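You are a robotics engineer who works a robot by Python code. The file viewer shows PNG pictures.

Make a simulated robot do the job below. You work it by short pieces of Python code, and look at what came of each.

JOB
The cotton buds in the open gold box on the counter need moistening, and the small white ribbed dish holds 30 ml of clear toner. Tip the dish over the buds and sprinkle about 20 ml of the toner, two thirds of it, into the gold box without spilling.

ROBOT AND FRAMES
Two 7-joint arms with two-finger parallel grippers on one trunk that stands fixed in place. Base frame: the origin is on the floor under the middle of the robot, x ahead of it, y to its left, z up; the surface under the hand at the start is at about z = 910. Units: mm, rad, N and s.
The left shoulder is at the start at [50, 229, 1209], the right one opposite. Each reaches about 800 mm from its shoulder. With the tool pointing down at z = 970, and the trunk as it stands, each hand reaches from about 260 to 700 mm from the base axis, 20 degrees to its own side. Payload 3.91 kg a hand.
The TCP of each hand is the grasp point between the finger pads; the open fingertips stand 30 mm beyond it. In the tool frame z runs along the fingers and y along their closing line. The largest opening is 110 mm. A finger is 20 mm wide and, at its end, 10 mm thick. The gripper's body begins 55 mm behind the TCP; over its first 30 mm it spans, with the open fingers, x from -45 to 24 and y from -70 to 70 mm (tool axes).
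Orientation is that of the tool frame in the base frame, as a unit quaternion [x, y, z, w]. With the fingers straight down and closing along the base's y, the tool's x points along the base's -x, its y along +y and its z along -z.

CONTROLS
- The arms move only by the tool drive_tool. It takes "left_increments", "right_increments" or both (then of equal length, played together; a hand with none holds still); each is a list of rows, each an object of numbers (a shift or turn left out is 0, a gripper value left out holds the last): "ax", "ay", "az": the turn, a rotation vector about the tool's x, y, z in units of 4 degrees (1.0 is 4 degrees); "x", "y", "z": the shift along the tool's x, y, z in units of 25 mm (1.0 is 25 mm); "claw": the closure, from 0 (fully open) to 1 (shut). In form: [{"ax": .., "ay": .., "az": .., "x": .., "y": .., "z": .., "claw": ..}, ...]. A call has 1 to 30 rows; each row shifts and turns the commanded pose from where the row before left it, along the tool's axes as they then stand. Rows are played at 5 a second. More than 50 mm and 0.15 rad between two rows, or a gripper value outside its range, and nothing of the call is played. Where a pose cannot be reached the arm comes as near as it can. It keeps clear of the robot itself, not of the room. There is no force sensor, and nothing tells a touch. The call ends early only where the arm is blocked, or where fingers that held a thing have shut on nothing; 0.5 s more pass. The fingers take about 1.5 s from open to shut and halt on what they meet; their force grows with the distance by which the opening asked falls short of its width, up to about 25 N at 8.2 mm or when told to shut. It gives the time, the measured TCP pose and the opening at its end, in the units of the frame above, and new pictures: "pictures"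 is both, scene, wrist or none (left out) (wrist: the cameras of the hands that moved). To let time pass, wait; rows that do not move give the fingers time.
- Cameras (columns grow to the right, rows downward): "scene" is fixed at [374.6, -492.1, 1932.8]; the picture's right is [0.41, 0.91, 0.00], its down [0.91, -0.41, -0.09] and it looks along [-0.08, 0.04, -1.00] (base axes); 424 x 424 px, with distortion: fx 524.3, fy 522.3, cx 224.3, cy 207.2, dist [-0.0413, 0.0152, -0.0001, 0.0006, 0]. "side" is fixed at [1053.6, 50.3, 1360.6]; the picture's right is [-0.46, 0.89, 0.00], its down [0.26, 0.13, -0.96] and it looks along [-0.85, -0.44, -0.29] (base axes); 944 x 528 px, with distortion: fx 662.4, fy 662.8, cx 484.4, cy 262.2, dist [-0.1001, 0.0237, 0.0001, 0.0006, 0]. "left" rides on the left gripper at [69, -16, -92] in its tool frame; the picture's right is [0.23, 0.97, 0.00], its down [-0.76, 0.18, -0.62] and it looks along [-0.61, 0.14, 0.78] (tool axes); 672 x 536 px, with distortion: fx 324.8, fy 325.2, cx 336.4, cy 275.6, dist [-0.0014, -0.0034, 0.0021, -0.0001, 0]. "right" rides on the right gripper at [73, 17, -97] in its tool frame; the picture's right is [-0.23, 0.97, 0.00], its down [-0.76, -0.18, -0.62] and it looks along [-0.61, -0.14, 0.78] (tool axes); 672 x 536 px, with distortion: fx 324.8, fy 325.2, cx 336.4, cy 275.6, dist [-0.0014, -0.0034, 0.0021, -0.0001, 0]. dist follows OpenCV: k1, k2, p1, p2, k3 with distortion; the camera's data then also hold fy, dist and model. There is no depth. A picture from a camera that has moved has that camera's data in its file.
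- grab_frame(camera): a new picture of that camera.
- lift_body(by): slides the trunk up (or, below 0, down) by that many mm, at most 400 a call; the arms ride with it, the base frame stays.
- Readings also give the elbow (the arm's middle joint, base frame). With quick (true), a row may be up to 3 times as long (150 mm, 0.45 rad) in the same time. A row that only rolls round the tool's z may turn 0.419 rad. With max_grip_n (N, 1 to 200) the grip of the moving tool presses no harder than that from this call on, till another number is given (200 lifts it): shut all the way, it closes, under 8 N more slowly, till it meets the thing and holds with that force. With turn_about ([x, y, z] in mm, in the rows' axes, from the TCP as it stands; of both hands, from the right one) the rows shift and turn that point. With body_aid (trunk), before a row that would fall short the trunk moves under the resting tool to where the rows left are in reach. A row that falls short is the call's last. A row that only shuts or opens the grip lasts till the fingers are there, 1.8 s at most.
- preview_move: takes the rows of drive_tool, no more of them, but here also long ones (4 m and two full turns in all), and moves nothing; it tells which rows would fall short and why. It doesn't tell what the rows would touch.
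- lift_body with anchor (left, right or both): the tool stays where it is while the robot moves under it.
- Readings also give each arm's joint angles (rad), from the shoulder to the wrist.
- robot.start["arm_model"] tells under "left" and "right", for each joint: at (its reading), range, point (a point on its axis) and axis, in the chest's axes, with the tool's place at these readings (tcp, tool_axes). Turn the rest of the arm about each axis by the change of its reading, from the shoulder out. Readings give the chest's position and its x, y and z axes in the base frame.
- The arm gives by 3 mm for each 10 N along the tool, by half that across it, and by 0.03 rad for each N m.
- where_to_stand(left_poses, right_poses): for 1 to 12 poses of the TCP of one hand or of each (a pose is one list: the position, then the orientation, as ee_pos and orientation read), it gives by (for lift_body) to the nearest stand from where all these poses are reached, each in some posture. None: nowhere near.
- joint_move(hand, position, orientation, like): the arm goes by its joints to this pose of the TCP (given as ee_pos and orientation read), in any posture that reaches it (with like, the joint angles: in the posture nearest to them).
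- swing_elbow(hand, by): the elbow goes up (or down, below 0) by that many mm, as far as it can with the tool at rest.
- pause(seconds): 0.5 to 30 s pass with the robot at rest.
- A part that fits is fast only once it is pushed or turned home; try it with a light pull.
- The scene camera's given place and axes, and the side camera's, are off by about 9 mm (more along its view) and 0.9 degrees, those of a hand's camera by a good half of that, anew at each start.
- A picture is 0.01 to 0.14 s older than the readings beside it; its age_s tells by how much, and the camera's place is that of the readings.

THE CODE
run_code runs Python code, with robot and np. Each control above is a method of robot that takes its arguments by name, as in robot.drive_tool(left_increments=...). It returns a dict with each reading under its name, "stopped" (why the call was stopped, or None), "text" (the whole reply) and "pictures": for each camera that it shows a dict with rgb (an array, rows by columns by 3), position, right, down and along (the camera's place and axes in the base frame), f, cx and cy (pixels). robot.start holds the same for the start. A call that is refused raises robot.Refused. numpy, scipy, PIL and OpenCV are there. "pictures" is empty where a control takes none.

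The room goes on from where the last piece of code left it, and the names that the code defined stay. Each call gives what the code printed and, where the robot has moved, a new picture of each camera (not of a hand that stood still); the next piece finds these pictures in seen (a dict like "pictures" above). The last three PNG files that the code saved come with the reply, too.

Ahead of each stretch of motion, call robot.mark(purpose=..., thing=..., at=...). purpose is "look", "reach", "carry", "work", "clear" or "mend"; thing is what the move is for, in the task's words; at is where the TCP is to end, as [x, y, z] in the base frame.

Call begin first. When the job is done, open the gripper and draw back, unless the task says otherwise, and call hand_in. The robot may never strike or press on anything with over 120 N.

Request:
begin()

```text
The code runs in /workdir/runs/start0.
t: 0.0
left_ee_pos: [353.1, -15.3, 1273.2]
left_orientation: [-0.001, 1.0, 0.0, 0.0]
left_finger_gap: 110.2
left_joint angles: [2.368, 0.199, -1.693, 1.548, -0.794, 1.641, -1.812]
left_elbow: [265.5, 270.0, 1428.9]
right_ee_pos: [353.5, -407.9, 1247.6]
right_orientation: [0.0, 1.0, 0.0, -0.001]
right_finger_gap: 109.9
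right_joint angles: [-0.072, 2.063, 0.44, 1.752, -1.009, 1.792, -2.766]
right_elbow: [80.5, -495.2, 1361.6]
trunk travel left (down, up): [-429.0, 74.0]
chest position: [0.4, -0.5, 1209.0]
chest axes: [[1.0, 0.0, 0.0], [0.0, 1.0, 0.0], [0.0, 0.0, 1.0]]
at 0 s; pictures: scene, right, left, side
```

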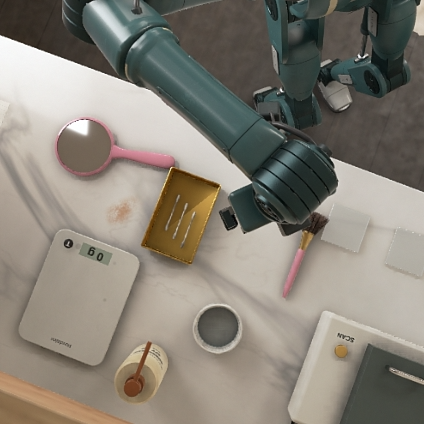

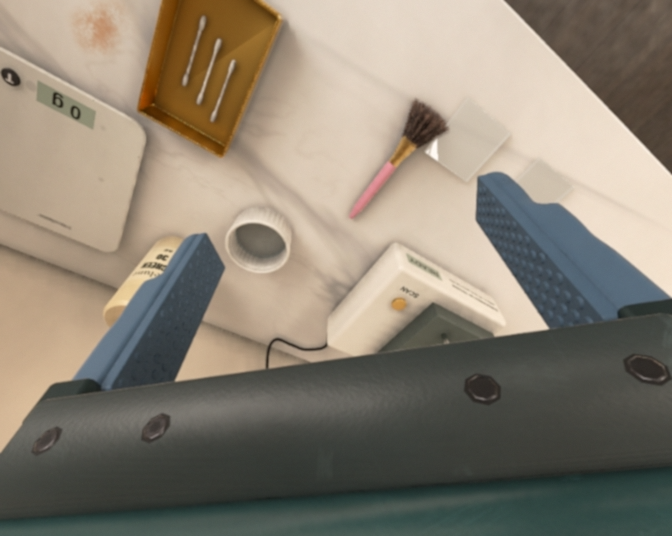

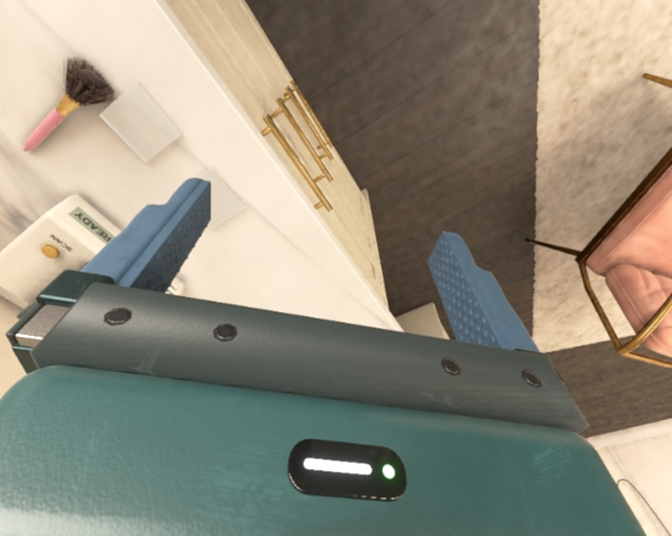

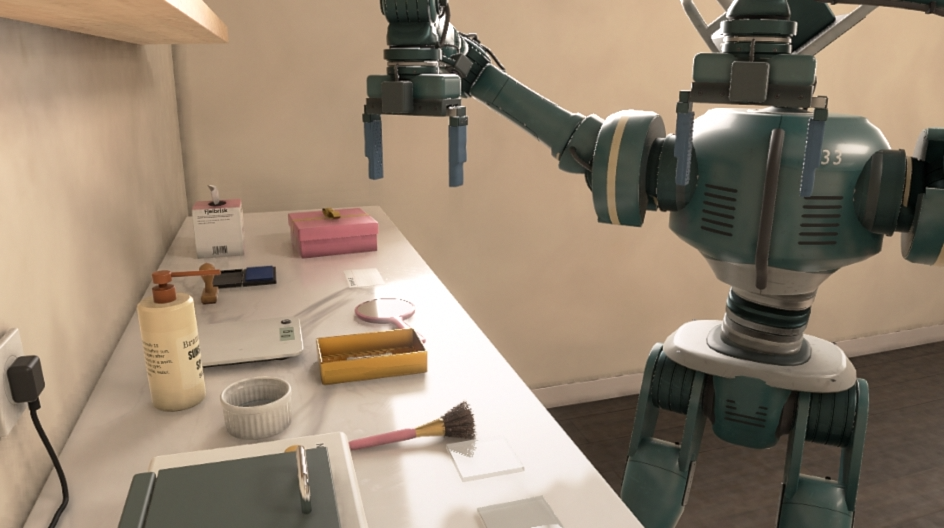

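```python
import cv2, json
from PIL import Image
S=robot.start
print(S.keys())
for k,v in S.items():
    if k not in('pictures','text'): print(k,v)
for k,p in S['pictures'].items():
    print(k,{a:b for a,b in p.items() if a!='rgb'})
def crop(p,box,s,name):
    im=Image.fromarray(p['rgb']).crop(box); im=im.resize((im.width*s,im.height*s),Image.BICUBIC); im.save(name)
P=S['pictures']
crop(P['scene'],(110,140,290,410),5,'a.png')
crop(P['side'],(190,300,450,460),5,'b.png')
crop(P['right'],(120,0,320,290),4,'c.png')
```

```text
dict_keys(['stopped', 'text', 't', 'left_ee_pos', 'left_orientation', 'left_finger_gap', 'left_joint angles', 'left_elbow', 'right_ee_pos', 'right_orientation', 'right_finger_gap', 'right_joint angles', 'right_elbow', 'trunk travel left (down, up)', 'chest position', 'chest axes', 'pictures', 'arm_model'])
stopped None
t 0.0
left_ee_pos [353.1, -15.3, 1273.2]
left_orientation [-0.001, 1.0, 0.0, 0.0]
left_finger_gap 110.2
left_joint angles [2.368, 0.199, -1.693, 1.548, -0.794, 1.641, -1.812]
left_elbow [265.5, 270.0, 1428.9]
right_ee_pos [353.5, -407.9, 1247.6]
right_orientation [0.0, 1.0, 0.0, -0.001]
right_finger_gap 109.9
right_joint angles [-0.072, 2.063, 0.44, 1.752, -1.009, 1.792, -2.766]
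right_elbow [80.5, -495.2, 1361.6]
trunk travel left (down, up) [-429.0, 74.0]
chest position [0.4, -0.5, 1209.0]
chest axes [[1.0, 0.0, 0.0], [0.0, 1.0, 0.0], [0.0, 0.0, 1.0]]
arm_model {'left': {'at': [2.36771, 0.19897, -1.69262, 1.54863, -0.7936, 1.64078, -1.812], 'range': [[-1.15192, 2.96706], [-0.40143, 2.56563], [-2.56563, 2.56563], [0.03491, 2.51327], [-2.86234, 2.86234], [-2.00713, 2.00713], [-3.00197, 3.00197]], 'point': [[50.0, 164.6, 0.0], [50.0, 229.0, 0.0], [113.7, 247.4, 65.2], [266.9, 270.8, 218.5], [303.4, 182.2, 239.3], [352.2, -15.3, 253.7], [352.2, -15.4, 198.7]], 'axis': [[0.0, -1.0, 0.0], [-0.7153, 0.0, 0.6989], [-0.6851, -0.1976, -0.7012], [0.6932, 0.1192, -0.7109], [-0.2391, 0.9684, -0.0708], [0.9708, 0.2397, 0.0003], [-0.0005, 0.0007, 1.0]], 'slides': [False, False, False, False, False, False, False], 'tcp': [352.3, -15.5, 63.7], 'tool_axes': [[-1.0, -0.0009, -0.0005], [-0.0009, 1.0, -0.0007], [0.0005, -0.0007, -1.0]]}, 'right': {'at': [-0.07173, 2.06211, 0.44017, 1.75318, -1.00915, 1.79176, -2.76652], 'range': [[-1.15192, 2.96706], [-0.40143, 2.56563], [-2.56563, 2.56563], [0.03491, 2.51327], [-2.86234, 2.86234], [-2.00713, 2.00713], [-3.00197, 3.00197]], 'point': [[50.0, -164.6, 0.0], [50.0, -229.0, 0.0], [53.1, -311.0, 43.8], [79.1, -498.3, 152.1], [170.3, -480.6, 183.5], [355.4, -407.6, 228.3], [355.4, -407.6, 173.3]], 'axis': [[0.0, -1.0, 0.0], [-0.9974, 0.0, 0.0717], [0.0338, -0.8817, 0.4706], [-0.3678, 0.4269, 0.8261], [0.9077, 0.3576, 0.2193], [-0.3667, 0.9303, 0.0008], [-0.0002, 0.0008, -1.0]], 'slides': [False, False, False, False, False, False, False], 'tcp': [355.4, -407.5, 38.3], 'tool_axes': [[-1.0, -0.0005, 0.0002], [-0.0005, 1.0, 0.0008], [-0.0002, 0.0008, -1.0]]}}
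scene {'position': array([ 374.6, -492.1, 1932.8]), 'right': array([0.4118, 0.9113, 0.    ]), 'down': array([ 0.9078, -0.4103, -0.0867]), 'along': array([-0.079 ,  0.0357, -0.9962]), 'f': 524.3, 'cx': 224.3, 'cy': 207.2, 'fy': 522.3, 'dist': array([-0.0413,  0.0152, -0.0001,  0.0006,  0.    ]), 'model': 'radial', 'age_s': 0.098}
right {'position': array([ 284.3, -391. , 1344. ]), 'right': array([2.270e-01, 9.739e-01, 8.000e-04]), 'down': array([ 0.7614, -0.178 ,  0.6234]), 'along': array([ 0.6073, -0.1408, -0.782 ]), 'f': 324.8, 'cx': 336.4, 'cy': 275.6, 'fy': 325.2, 'dist': array([-0.0014, -0.0034,  0.0021, -0.0001,  0.    ]), 'model': 'radial', 'age_s': 0.104}
left {'position': array([ 285.7,  -30.1, 1364.1]), 'right': array([-2.274e-01,  9.738e-01,  3.000e-04]), 'down': array([0.7616, 0.1776, 0.6231]), 'along': array([ 0.6068,  0.1419, -0.7822]), 'f': 324.8, 'cx': 336.4, 'cy': 275.6, 'fy': 325.2, 'dist': array([-0.0014, -0.0034,  0.0021, -0.0001,  0.    ]), 'model': 'radial', 'age_s': 0.089}
side {'position': array([1053.6,   50.3, 1360.6]), 'right': array([-0.4632,  0.8863,  0.    ]), 'down': array([ 0.258 ,  0.1349, -0.9567]), 'along': array([-0.8479, -0.4431, -0.2912]), 'f': 662.4, 'cx': 484.4, 'cy': 262.2, 'fy': 662.8, 'dist': array([-1.001e-01,  2.370e-02,  1.000e-04,  6.000e-04,  0.000e+00]), 'model': 'radial', 'age_s': 0.1}
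at 0 s; pictures: a.png, b.png, c.png
```

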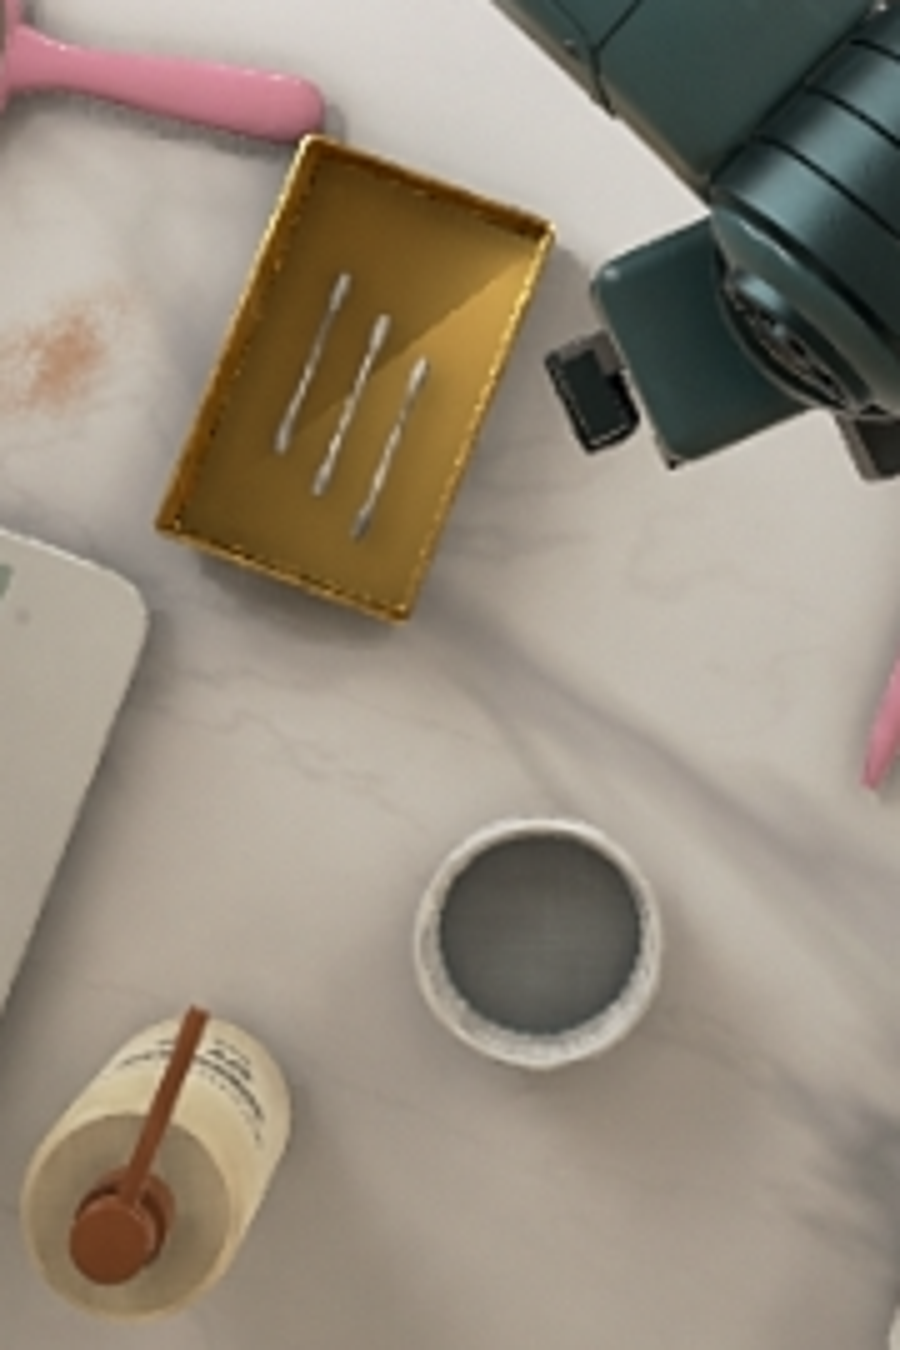

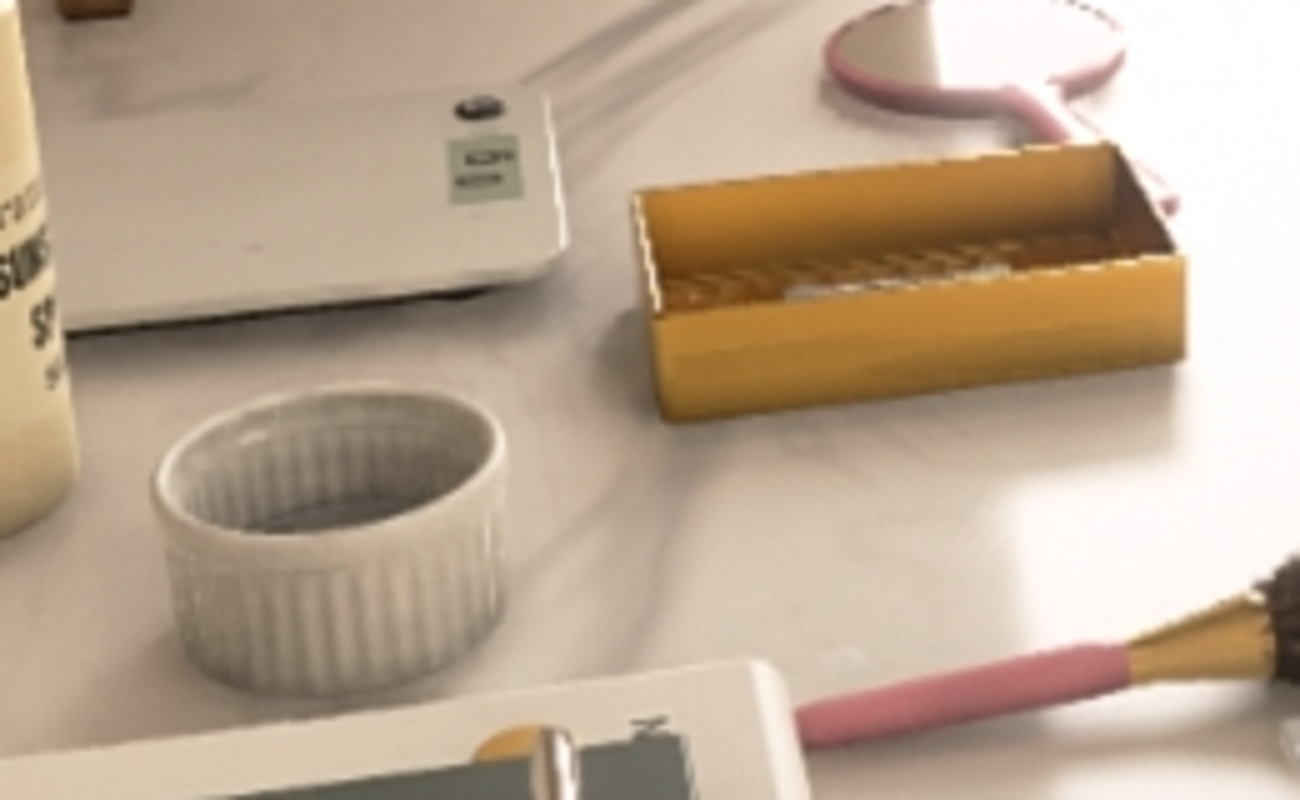

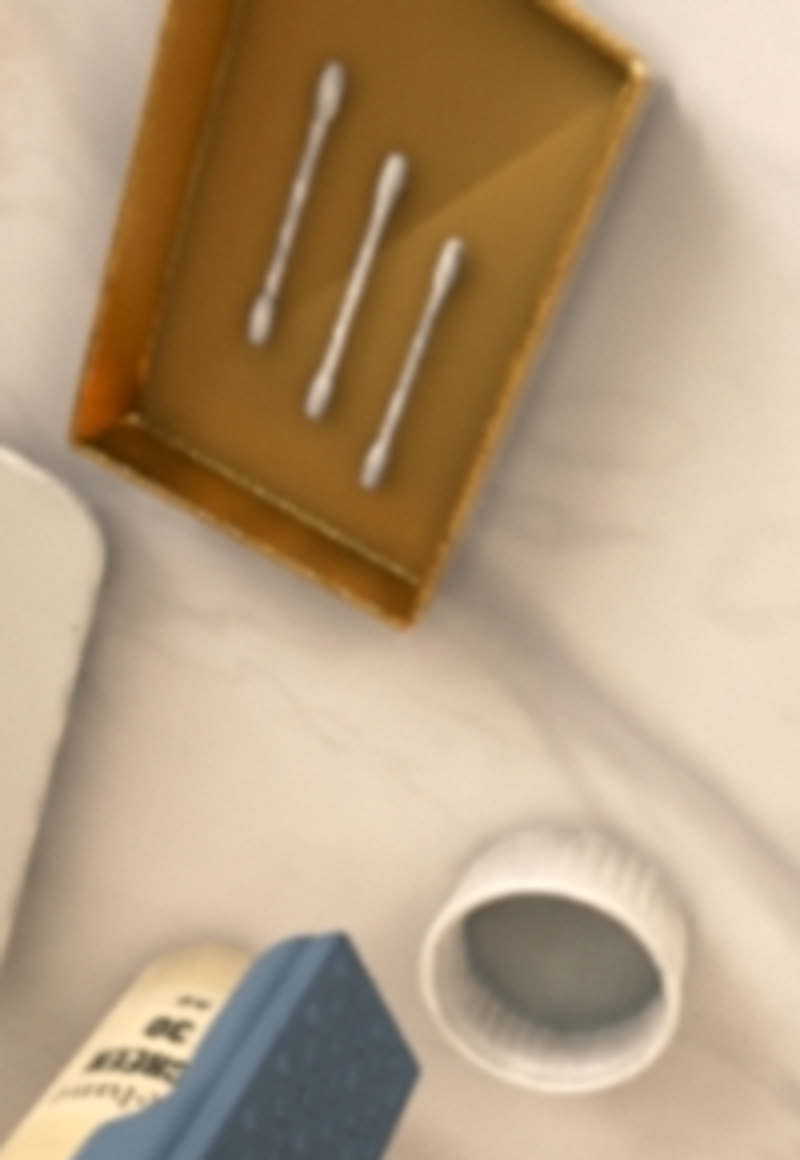

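```python
from scipy.spatial.transform import Rotation as Rot
from scipy.optimize import least_squares
def KD(p): return np.array([[p['f'],0,p['cx']],[0,p['fy'],p['cy']],[0,0,1.]]),np.array(p['dist'],float)
def RC(p): return np.array([p['right'],p['down'],p['along']],float)
def ray(p,uv):
    K,D=KD(p); n=cv2.undistortPoints(np.array([[uv]],float),K,D)[0,0]
    d=RC(p).T@np.array([n[0],n[1],1]); return np.array(p['position'],float),d/np.linalg.norm(d)
def onz(p,uv,z):
    o,d=ray(p,uv); return o+d*(z-o[2])/d[2]
def proj(p,X):
    X=np.atleast_2d(np.array(X,float)); K,D=KD(p); c=(X-p['position'])@RC(p).T
    return cv2.projectPoints(c,np.zeros(3),np.zeros(3),K,D)[0][:,0]
def tri(obs):
    A=np.zeros((3,3));b=np.zeros(3);rs=[ray(p,uv) for p,uv in obs]
    for o,d in rs:
        M=np.eye(3)-np.outer(d,d);A+=M;b+=M@o
    X=np.linalg.solve(A,b)
    return X.round(1),[round(float(np.linalg.norm(np.cross(X-o,d))),1) for o,d in rs]
np.set_printoptions(suppress=True,precision=2)
sc=lambda x,y:(110+x/5-.4,140+y/5-.4)
sd=lambda x,y:(190+x/5-.4,300+y/5-.4)
rt=lambda x,y:(120+x/4-.375,y/4-.375)
for n,a,b,c in [('box far/right',(160,527),(637,192),(75,440)),('box far/left',(405,622),(658,317),(408,628)),('box near/left',(553,226),(1183,254),(645,68)),('box near/right',(308,136),(1113,143),None),('dish',(538,943),(330,463),(552,988))]:
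    obs=[(P['scene'],sc(*a)),(P['side'],sd(*b))]
    if c: obs.append((P['right'],rt(*c)))
    print(n,tri(obs),tri(obs[:2]),[onz(p,uv,950).round(0) for p,uv in obs])
print('box bottom',onz(P['side'],sd(665,422),910),onz(P['side'],sd(1185,358),910))
print('dish dia',np.linalg.norm(onz(P['scene'],sc(415,943),960)-onz(P['scene'],sc(662,943),960)))
for n,uv,z in [('bottle base',(147,365),910),('bottle top',(132,388),1090),('spout',(150,342),1090),('scale c',(80,300),930),('scanner corner',(327,311),960),('scanner c2',(288,420),960),('brush tip',(285,296),915),('brush head',(317,222),920),('edge1',(0,36),910),('edge2',(424,192),910),('mirror handle',(174,162),915),('shelf',(0,373),1400),('shelf',(130,424),1400)]:
    print(n,onz(P['scene'],uv,z))
print(tri([(P['scene'],(132,388)),(P['side'],(161,273))]),tri([(P['scene'],(150,342)),(P['side'],(220,272))]))
```

```text
box far/right (array([ 307.7, -633.5,  935.3]), [11.8, 9.0, 5.9]) (array([ 303. , -637. ,  933.4]), [9.7, 9.7]) [array([ 298., -627.,  950.]), array([ 338., -618.,  950.]), array([ 312., -622.,  950.])]
box far/left (array([ 378.9, -562.8,  937.9]), [11.6, 9.2, 5.6]) (array([ 374.3, -566.4,  935. ]), [9.6, 9.6]) [array([ 368., -558.,  950.]), array([ 404., -552.,  950.]), array([ 381., -555.,  950.])]
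box near/left (array([ 265.3, -449.4,  937.5]), [12.6, 11.5, 8.1]) (array([ 259.1, -454.4,  934.5]), [10.7, 10.7]) [array([ 255., -446.,  950.]), array([ 296., -443.,  950.]), array([ 271., -442.,  950.])]
box near/right (array([ 188.3, -526.4,  931.4]), [11.4, 11.4]) (array([ 188.3, -526.4,  931.4]), [11.4, 11.4]) [array([ 185., -517.,  950.]), array([ 234., -509.,  950.])]
dish (array([ 507.3, -564. ,  949.5]), [10.8, 8.3, 5.6]) (array([ 503.4, -568.2,  945.7]), [8.7, 8.7]) [array([ 497., -562.,  950.]), array([ 514., -570.,  950.]), array([ 512., -561.,  950.])]
box bottom [ 394.31 -561.82  910.  ] [ 286.28 -449.85  910.  ]
dish dia 90.40297720859708
bottle base [ 510.19 -716.08  910.  ]
bottle top [ 509.46 -712.77 1090.  ]
spout [ 455.33 -657.79 1090.  ]
scale c [ 344.03 -779.15  930.  ]
scanner corner [ 550.1  -364.53  960.  ]
scanner c2 [ 698.77 -512.14  960.  ]
brush tip [ 498.77 -420.14  915.  ]
brush head [ 394.51 -304.13  920.  ]
edge1 [-215.57 -727.64  910.  ]
edge2 [428.23 -83.9  910.  ]
mirror handle [ 171.63 -508.85  915.  ]
shelf [ 392.41 -747.32 1400.  ]
shelf [ 491.34 -647.64 1400.  ]
(array([ 514.7, -717.3, 1090.7]), [6.8, 6.8]) (array([ 460.6, -663.4, 1085.3]), [6.6, 6.6])
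at 0 s; pictures: none, as the robot has not moved
```

```python
def avg(cam,n=8):
    ps=[robot.grab_frame(camera=cam)['pictures'][cam] for _ in range(n)]
    p=dict(ps[-1]); p['rgb']=np.mean([q['rgb'].astype(float) for q in ps],0).round().astype(np.uint8); 
    print(cam,np.std([q['rgb'].astype(float) for q in ps],0).mean())
    return p
A={c:avg(c,6) for c in ['scene','side','right','left']}
print(robot.grab_frame(camera='scene')['text'])
crop(A['scene'],(0,0,424,424),3,'a.png')
crop(A['side'],(100,180,660,528),3,'b.png')
crop(A['right'],(0,0,672,380),2,'c.png')
```

```text
scene 0.6631346542868622
side 0.667582929262591
right 4.760246588868394
left 5.105754943969549
taken
at 0 s; pictures: a.png, b.png, c.png
```

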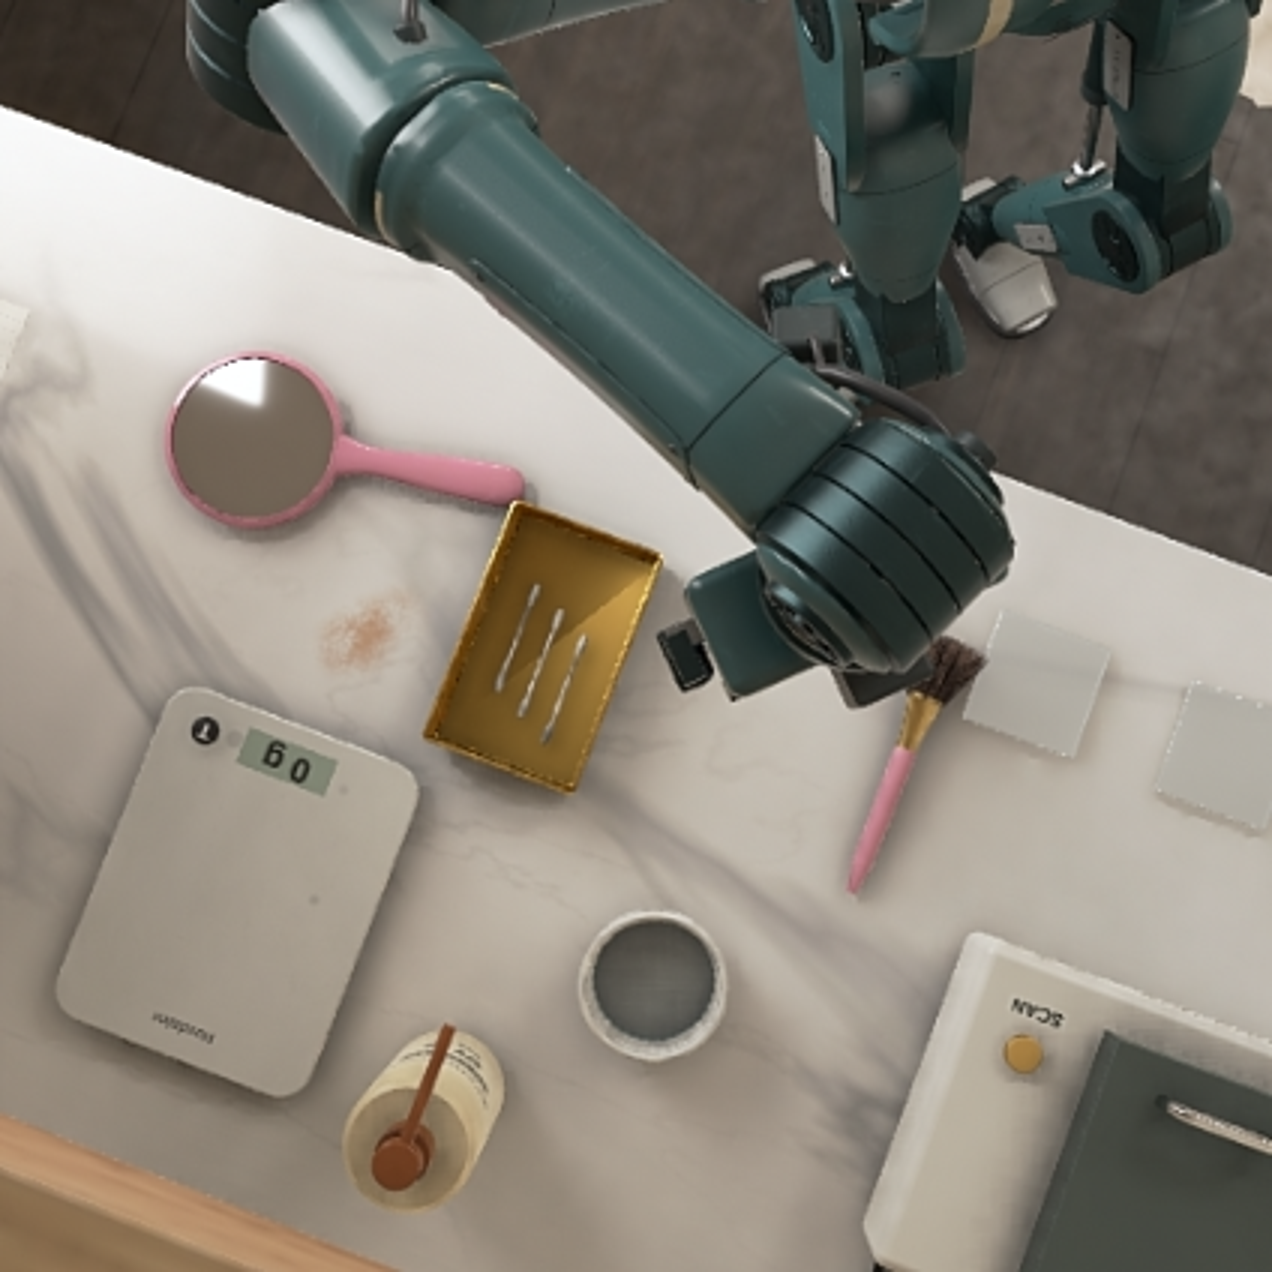

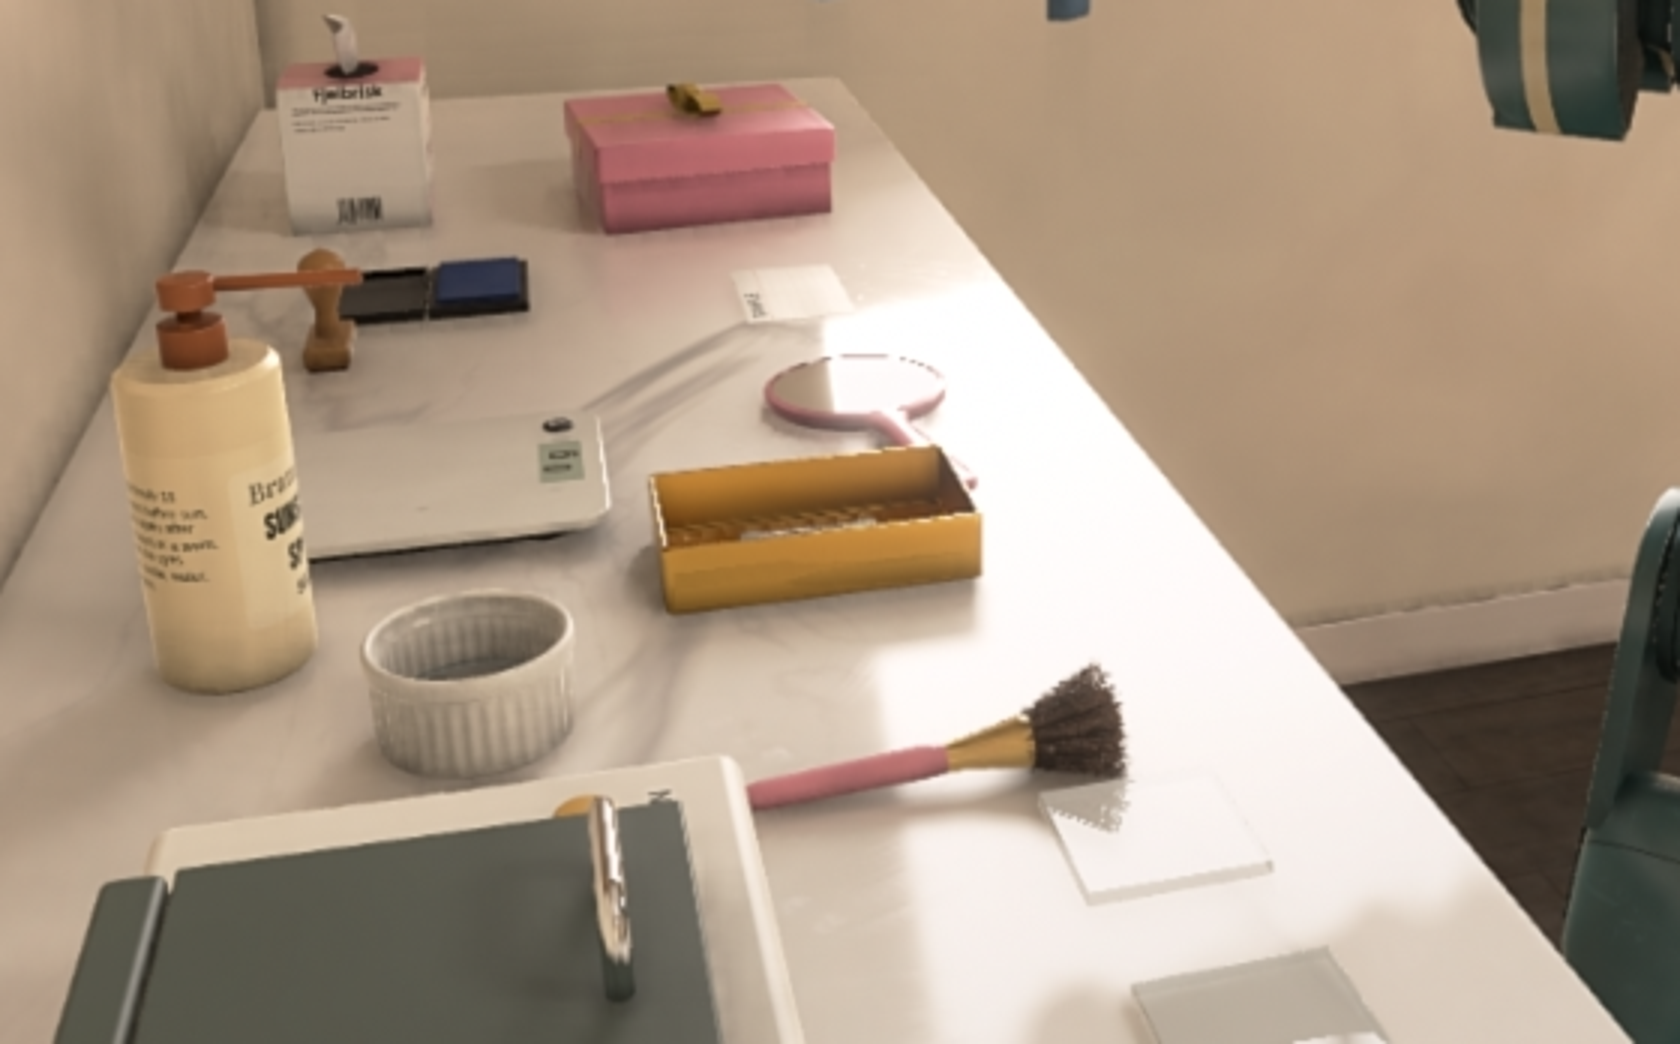

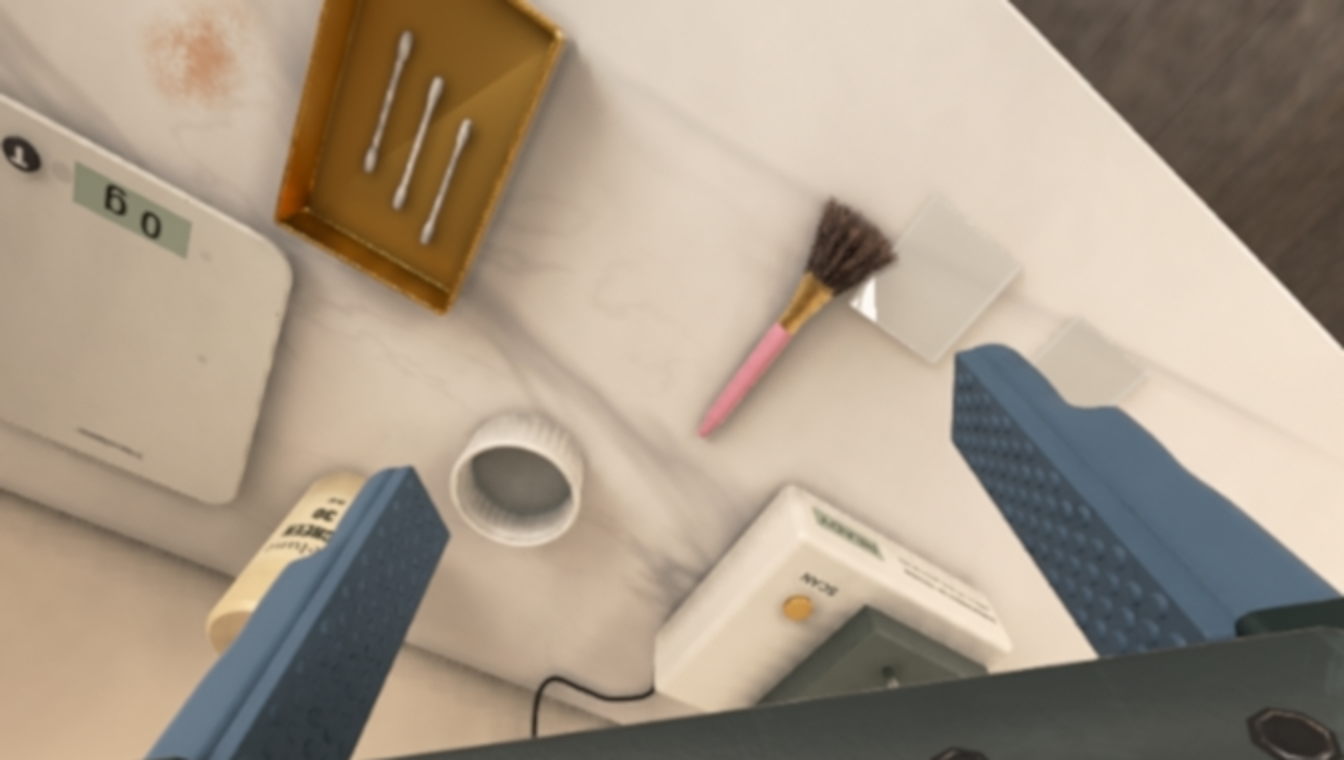

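```python
crop(A['left'],(0,0,672,380),2,'a.png')
crop(A['side'],(330,0,530,200),6,'b.png')
crop(A['side'],(650,10,850,210),6,'c.png')
```

```text
at 0 s; pictures: a.png, b.png, c.png
```

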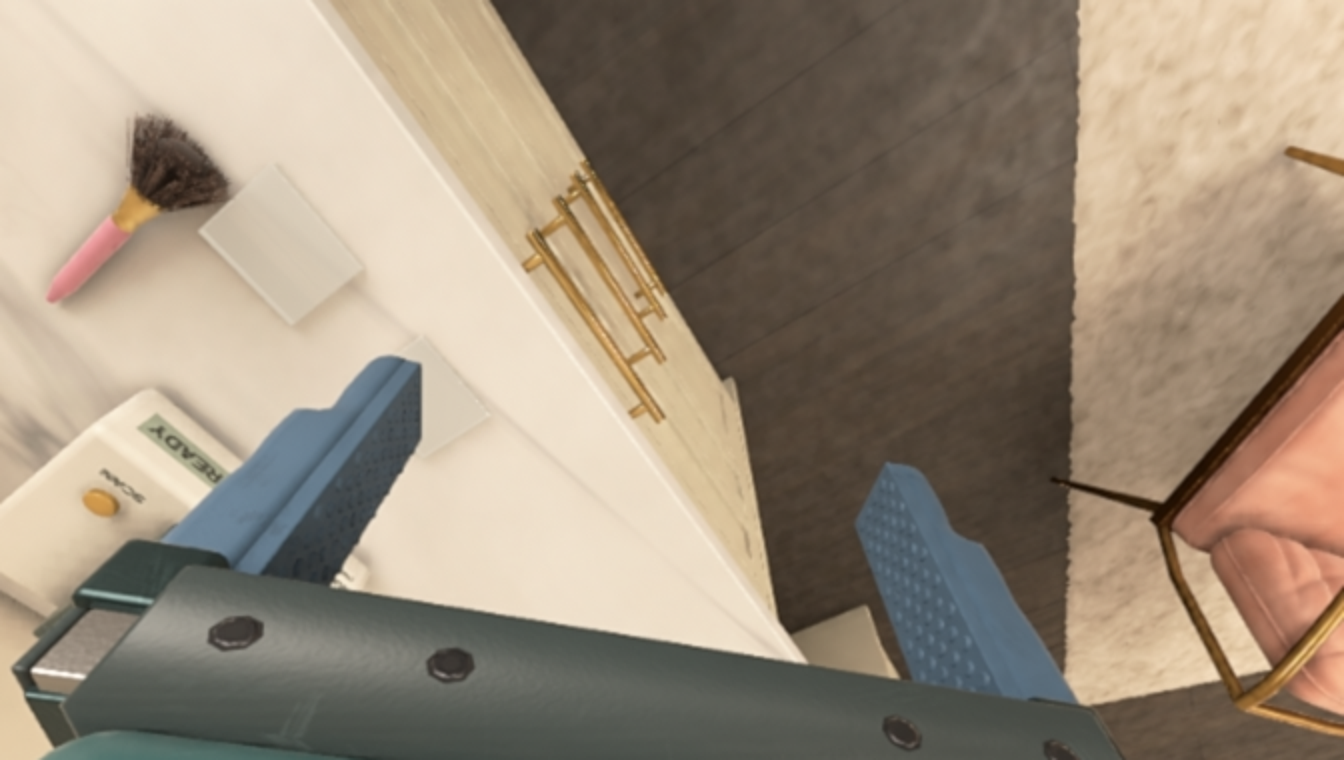

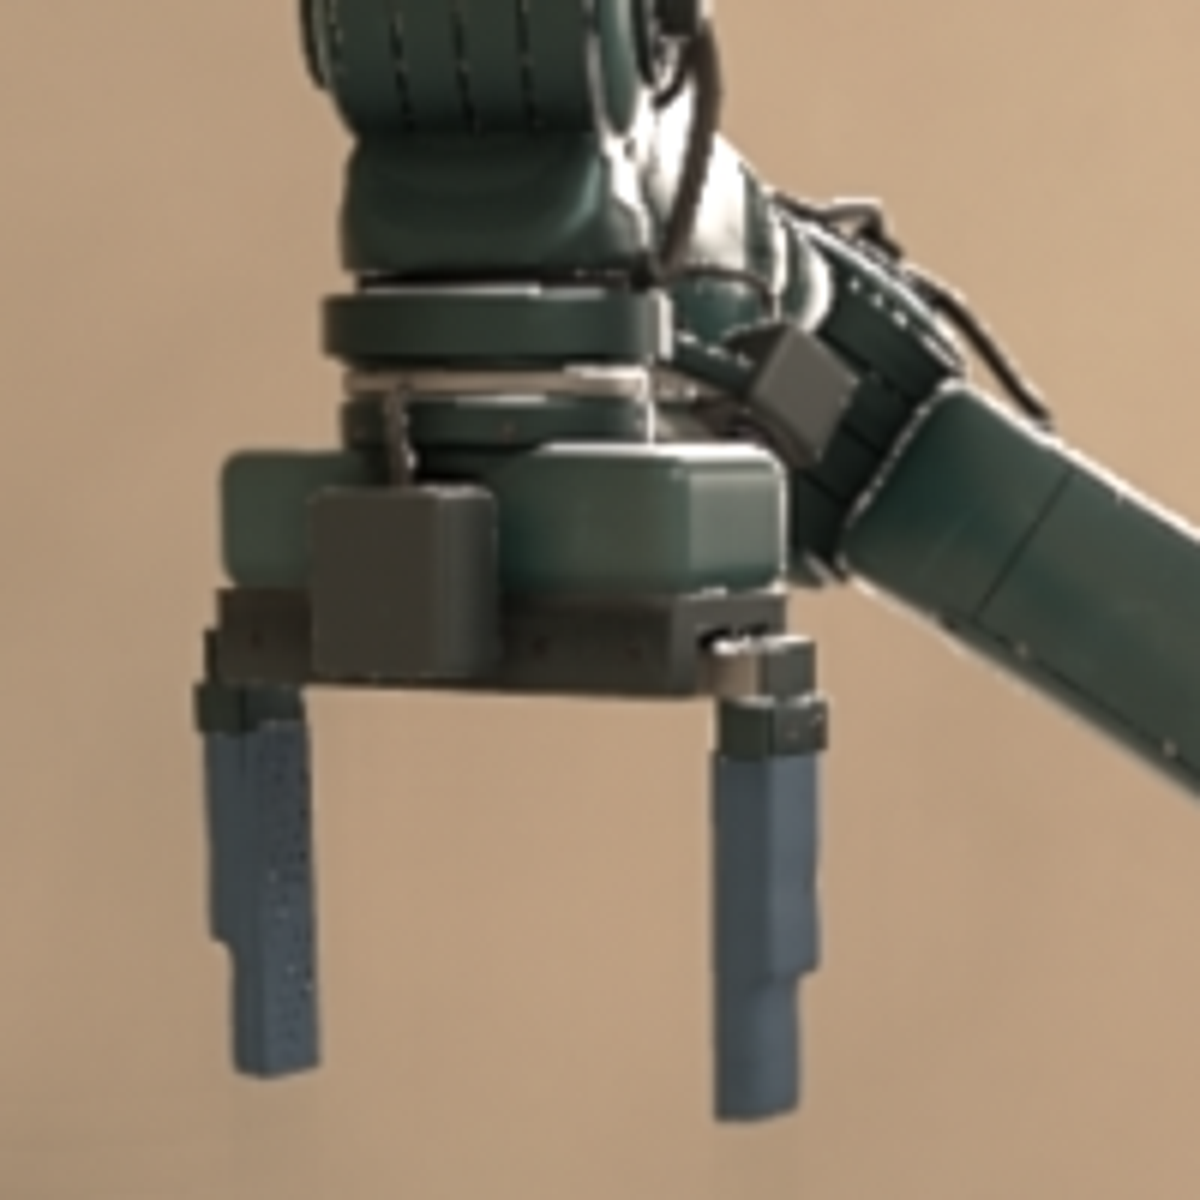

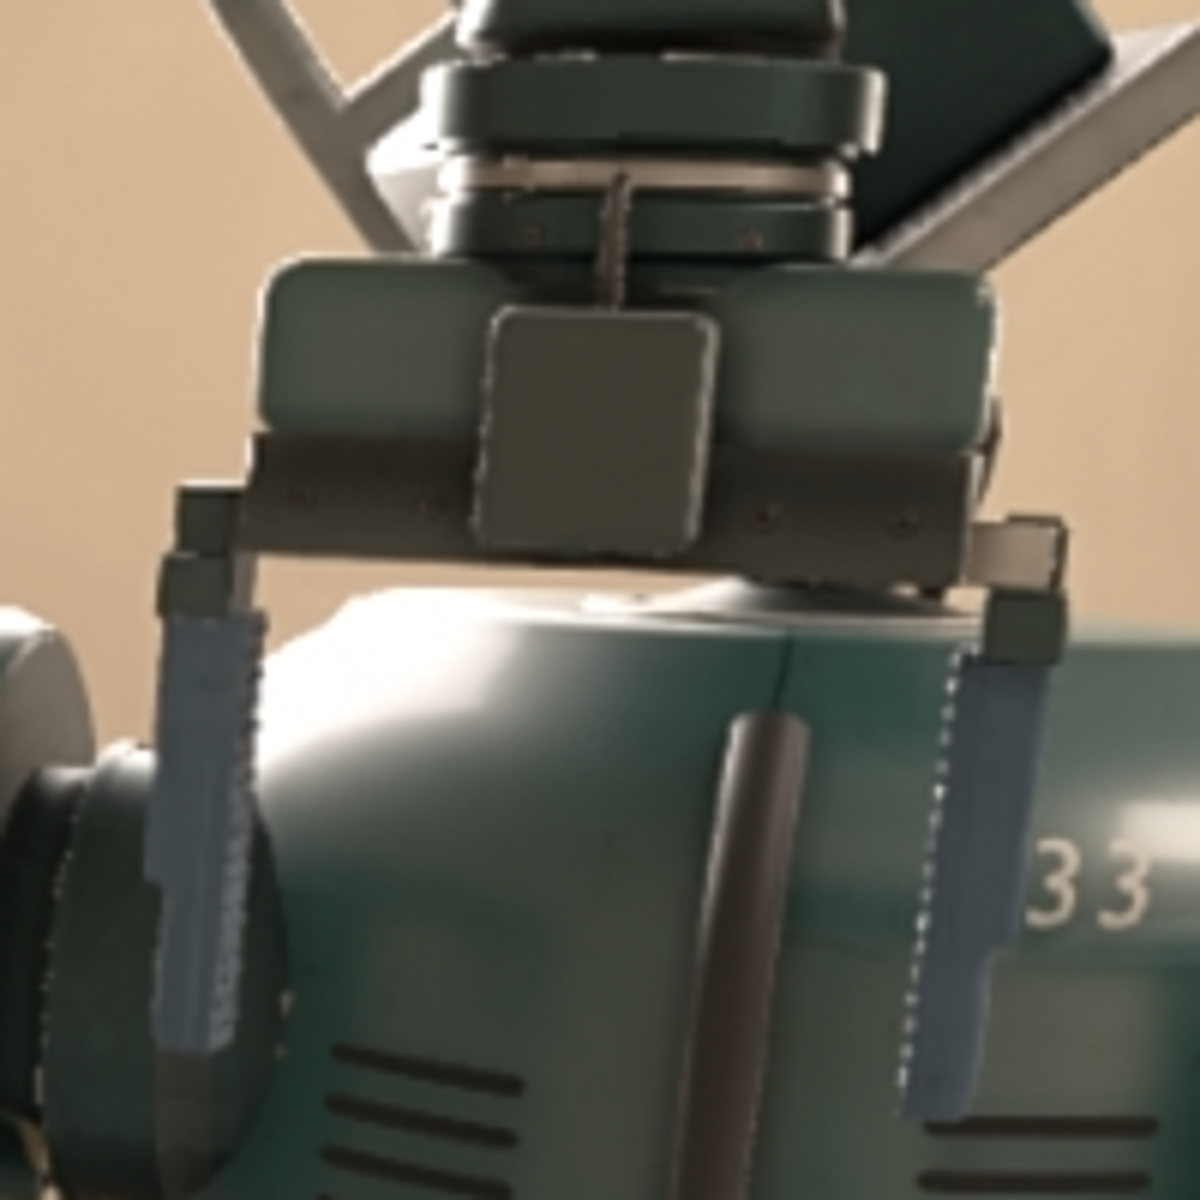

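```python
def cv(x,y,s,o=(0,0)): return (o[0]+(x+.5)/s-.5,o[1]+(y+.5)/s-.5)
C=lambda x,y:('scene',cv(x,y,3)); D_=lambda x,y:('side',cv(x,y,3,(100,180))); R_=lambda x,y:('right',cv(x,y,2)); L_=lambda x,y:('left',cv(x,y,2))
LM={
'bFR':[('scene',sc(160,527)),('side',sd(637,192)),('right',rt(75,440))],
'bFL':[('scene',sc(405,622)),('side',sd(658,317)),('right',rt(408,628))],
'bNL':[('scene',sc(553,226)),('side',sd(1183,254)),('right',rt(645,68))],
'bNR':[('scene',sc(308,136)),('side',sd(1113,143))],
'tare':[C(205,730),D_(557,425),R_(20,154)],
'disp1':[C(251,727),D_(579,440),R_(75,161)],
'disp2':[C(337,761),D_(583,478),R_(191,222)],
'disp3':[C(324,797),D_(540,482),R_(186,258)],
'brush':[C(853,892),R_(703,435),L_(50,301)],
'ferrule':[C(905,749),D_(947,758),R_(785,329),L_(120,225)],
'scan':[C(1023,1054),R_(797,608),L_(99,502)],
'g1':[C(1075,757),D_(1088,895),R_(934,363),L_(291,324)],
'g2':[C(1110,650),D_(1271,861),R_(1022,267),L_(363,266)],
'g3':[C(965,718),D_(1039,795),R_(850,305),L_(199,232)],
'h1':[C(1190,679),D_(1328,947),R_(1078,316),L_(422,334)],
'pump':[C(396,1164),D_(185,276)],
'spout':[C(448,1026),D_(360,272)],
'dot':[C(314,900),D_(451,508),R_(201,358)],
'bud1':[C(535,586),R_(406,33)],'bud2':[C(499,691),R_(368,172)],'bud5':[C(583,636),R_(467,120)],'bud6':[C(545,743),R_(424,244)],
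}
def T(r,h): return np.array(r[h+'_ee_pos']),Rot.from_quat(r[h+'_orientation']).as_matrix()
pr,Rr=T(S,'right');pl,Rl=T(S,'left')
fr=lambda x,y:pr+Rr@np.array([x,y,30.]); fl=lambda x,y:pl+Rl@np.array([x,y,30.])
KN=[(fr(-10,-55),'side',cv(265,1078,6,(330,0))),(fr(10,-55),'side',cv(320,1066,6,(330,0))),(fr(-10,55),'side',cv(717,1120,6,(330,0))),
(fl(-10,-55),'side',cv(213,1052,6,(650,10))),(fl(-10,55),'side',cv(902,1118,6,(650,10))),
(fr(10,-55),*R_(411,466)),(fr(-10,-55),*R_(450,535)),(fr(10,55),*R_(955,353)),(fr(-10,55),*R_(952,440)),
(fl(10,-55),*L_(420,363)),(fl(-10,-55),*L_(421,440)),(fl(10,55),*L_(887,462)),(fl(-10,55),*L_(856,522))]
cams=['scene','side','right','left']
def corr(p,d):
    q=dict(p); M=RC(p); q['position']=np.array(p['position'])+M.T@d[:3]
    M2=Rot.from_rotvec(d[3:]).as_matrix()@M
    u,_,v=np.linalg.svd(M2);M2=u@v
    q['right'],q['down'],q['along']=M2; return q
names=list(LM)
x0=np.r_[np.zeros(24),np.concatenate([tri([(A[c],uv) for c,uv in LM[n]])[0] for n in names])]
def res(x):
    cs={c:corr(A[c],x[6*i:6*i+6]) for i,c in enumerate(cams)}; r=[]
    X=dict(zip(names,x[24:].reshape(-1,3)))
    for n in names:
        for c,uv in LM[n]: r+=list((proj(cs[c],X[n])[0]-uv)/.6)
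    for Xk,c,uv in KN: r+=list((proj(cs[c],Xk)[0]-uv)/(.8 if c=='side' else 2.))
    for i,c in enumerate(cams):
        k=1 if i<2 else .55
        r+=list(x[6*i:6*i+3]/(np.array([5,5,8])*k))+list(x[6*i+3:6*i+6]/(.01*k))
    zs=[X[n][2] for n in ['bFR','bFL','bNL','bNR']]; r+=list((zs-np.mean(zs))/.5)
    zs=[X[n][2] for n in ['g1','g2','g3','h1']]; r+=list((zs-np.mean(zs))/.5)
    return np.array(r)
o=least_squares(res,x0,x_scale='jac',loss='soft_l1')
print(o.cost,len(o.fun)); CD={c:o.x[6*i:6*i+6] for i,c in enumerate(cams)}
for c in cams: print(c,CD[c][:3],np.degrees(CD[c][3:]))
B={c:corr(A[c],CD[c]) for c in cams}
XL=dict(zip(names,o.x[24:].reshape(-1,3)))
for n in names: print(n,XL[n],[ (proj(B[c],XL[n])[0]-uv).round(1) for c,uv in LM[n]])
for Xk,c,uv in KN: print(c,proj(B[c],Xk)[0]-uv,proj(A[c],Xk)[0]-uv)
crop(A['scene'],(185,295,250,360),14,'a.png')
crop(A['side'],(212,368,302,448),12,'b.png')
crop(A['right'],(218,198,298,278),12,'c.png')
```

```text
41.74557121327871 186
scene [-0.09  7.17 23.97] [ 0.58 -0.5  -0.06]
side [-0.34  1.    0.77] [-0.3  -0.55  0.12]
right [-2.29 -2.62  8.22] [ 0.06 -0.22  0.27]
left [  3.41   2.85 -17.83] [-0.02  0.21 -0.09]
bFR [ 315.97 -622.89  945.05] [array([-0. , -0.1]), array([0.2, 0.2]), array([-0.1,  0.1])]
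bFL [ 384.22 -556.08  945.05] [array([-0.5, -0.2]), array([0.3, 0.2]), array([0. , 0.3])]
bNL [ 274.44 -444.89  945.09] [array([ 0.5, -0. ]), array([0.3, 0.3]), array([-0.4,  0.1])]
bNR [ 206.37 -514.57  944.84] [array([0.1, 0.2]), array([ 0.1, -0.7])]
tare [ 255.58 -749.14  928.83] [array([0.1, 0.3]), array([-0.1, -0.1]), array([ 0. , -0.2])]
disp1 [ 265.48 -722.76  928.25] [array([-0.2,  0.4]), array([ 0. , -0.2]), array([ 0.2, -0.2])]
disp2 [ 306.86 -681.66  928.11] [array([0.1, 0.2]), array([0.1, 0.1]), array([-0.1, -0. ])]
disp3 [ 323.4  -697.63  928.38] [array([ 0.1, -0.2]), array([0.1, 0.2]), array([-0.2,  0.2])]
brush [ 513.76 -422.97  916.74] [array([-0.1, -0.2]), array([-0. ,  0.4]), array([ 0.1, -0.2])]
ferrule [ 447.09 -356.18  921.99] [array([0.3, 0.5]), array([-1. , -0.5]), array([ 0.2, -0.1]), array([ 0.5, -0.8])]
scan [ 629.31 -378.08  988.41] [array([-0.3, -0.3]), array([-0.1, -0.1]), array([0.1, 0.6])]
g1 [ 495.27 -260.63  914.71] [array([-0.8,  0.1]), array([0.6, 0.2]), array([-0.2,  0.2]), array([0.1, 0. ])]
g2 [ 443.31 -208.83  914.59] [array([ 0.2, -0.3]), array([0.4, 0.3]), array([-0.2, -0.1]), array([-0.8,  0.2])]
g3 [ 444.14 -312.6   914.52] [array([-0.3, -0.1]), array([-0.1,  0.2]), array([0.7, 0.2]), array([-0.2, -0.2])]
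h1 [ 482.5  -169.64  914.26] [array([0.7, 0.2]), array([-0.3, -0.2]), array([ 0.3, -0.5]), array([-0.4,  0.2])]
pump [ 518.63 -704.17 1099.47] [array([-0.1,  0.5]), array([0.4, 0.1])]
spout [ 466.04 -652.47 1094.58] [array([ 0. , -0.1]), array([-0.1, -0. ])]
dot [ 378.64 -728.37  928.62] [array([ 0.2, -0.5]), array([-9. , -0.2]), array([ 0.1, -0.2])]
bud1 [ 255.53 -525.43  915.73] [array([-0., -0.]), array([0., 0.])]
bud2 [ 307.45 -572.93  921.23] [array([-0.1, -0.1]), array([0., 0.])]
bud5 [ 297.2  -510.77  914.95] [array([-0., -0.]), array([0., 0.])]
bud6 [ 349.28 -560.04  919.65] [array([-0., -0.]), array([0., 0.])]
side [ 0.21 -0.08] [ 6.31 -2.38]
side [ 0.08 -0.35] [ 6.15 -2.69]
side [-1.58 -0.12] [ 4.39 -2.6 ]
side [0.44 0.33] [ 6.66 -2.66]
side [-0.57 -0.25] [ 6.15 -3.42]
right [ 0.64 -1.68] [ 4.13 -4.04]
right [1.45 0.7 ] [ 3.8  -3.49]
right [-0.78 -1.6 ] [-14.51  -2.17]
right [-1.24  1.03] [-13.38  -2.16]
left [ 0.35 -0.24] [-10.31  -6.9 ]
left [0.39 0.82] [-9.44 -0.03]
left [ 0.78 -1.01] [21.06 -0.08]
left [0.07 1.57] [16.7   6.19]
at 0 s; pictures: a.png, b.png, c.png
```

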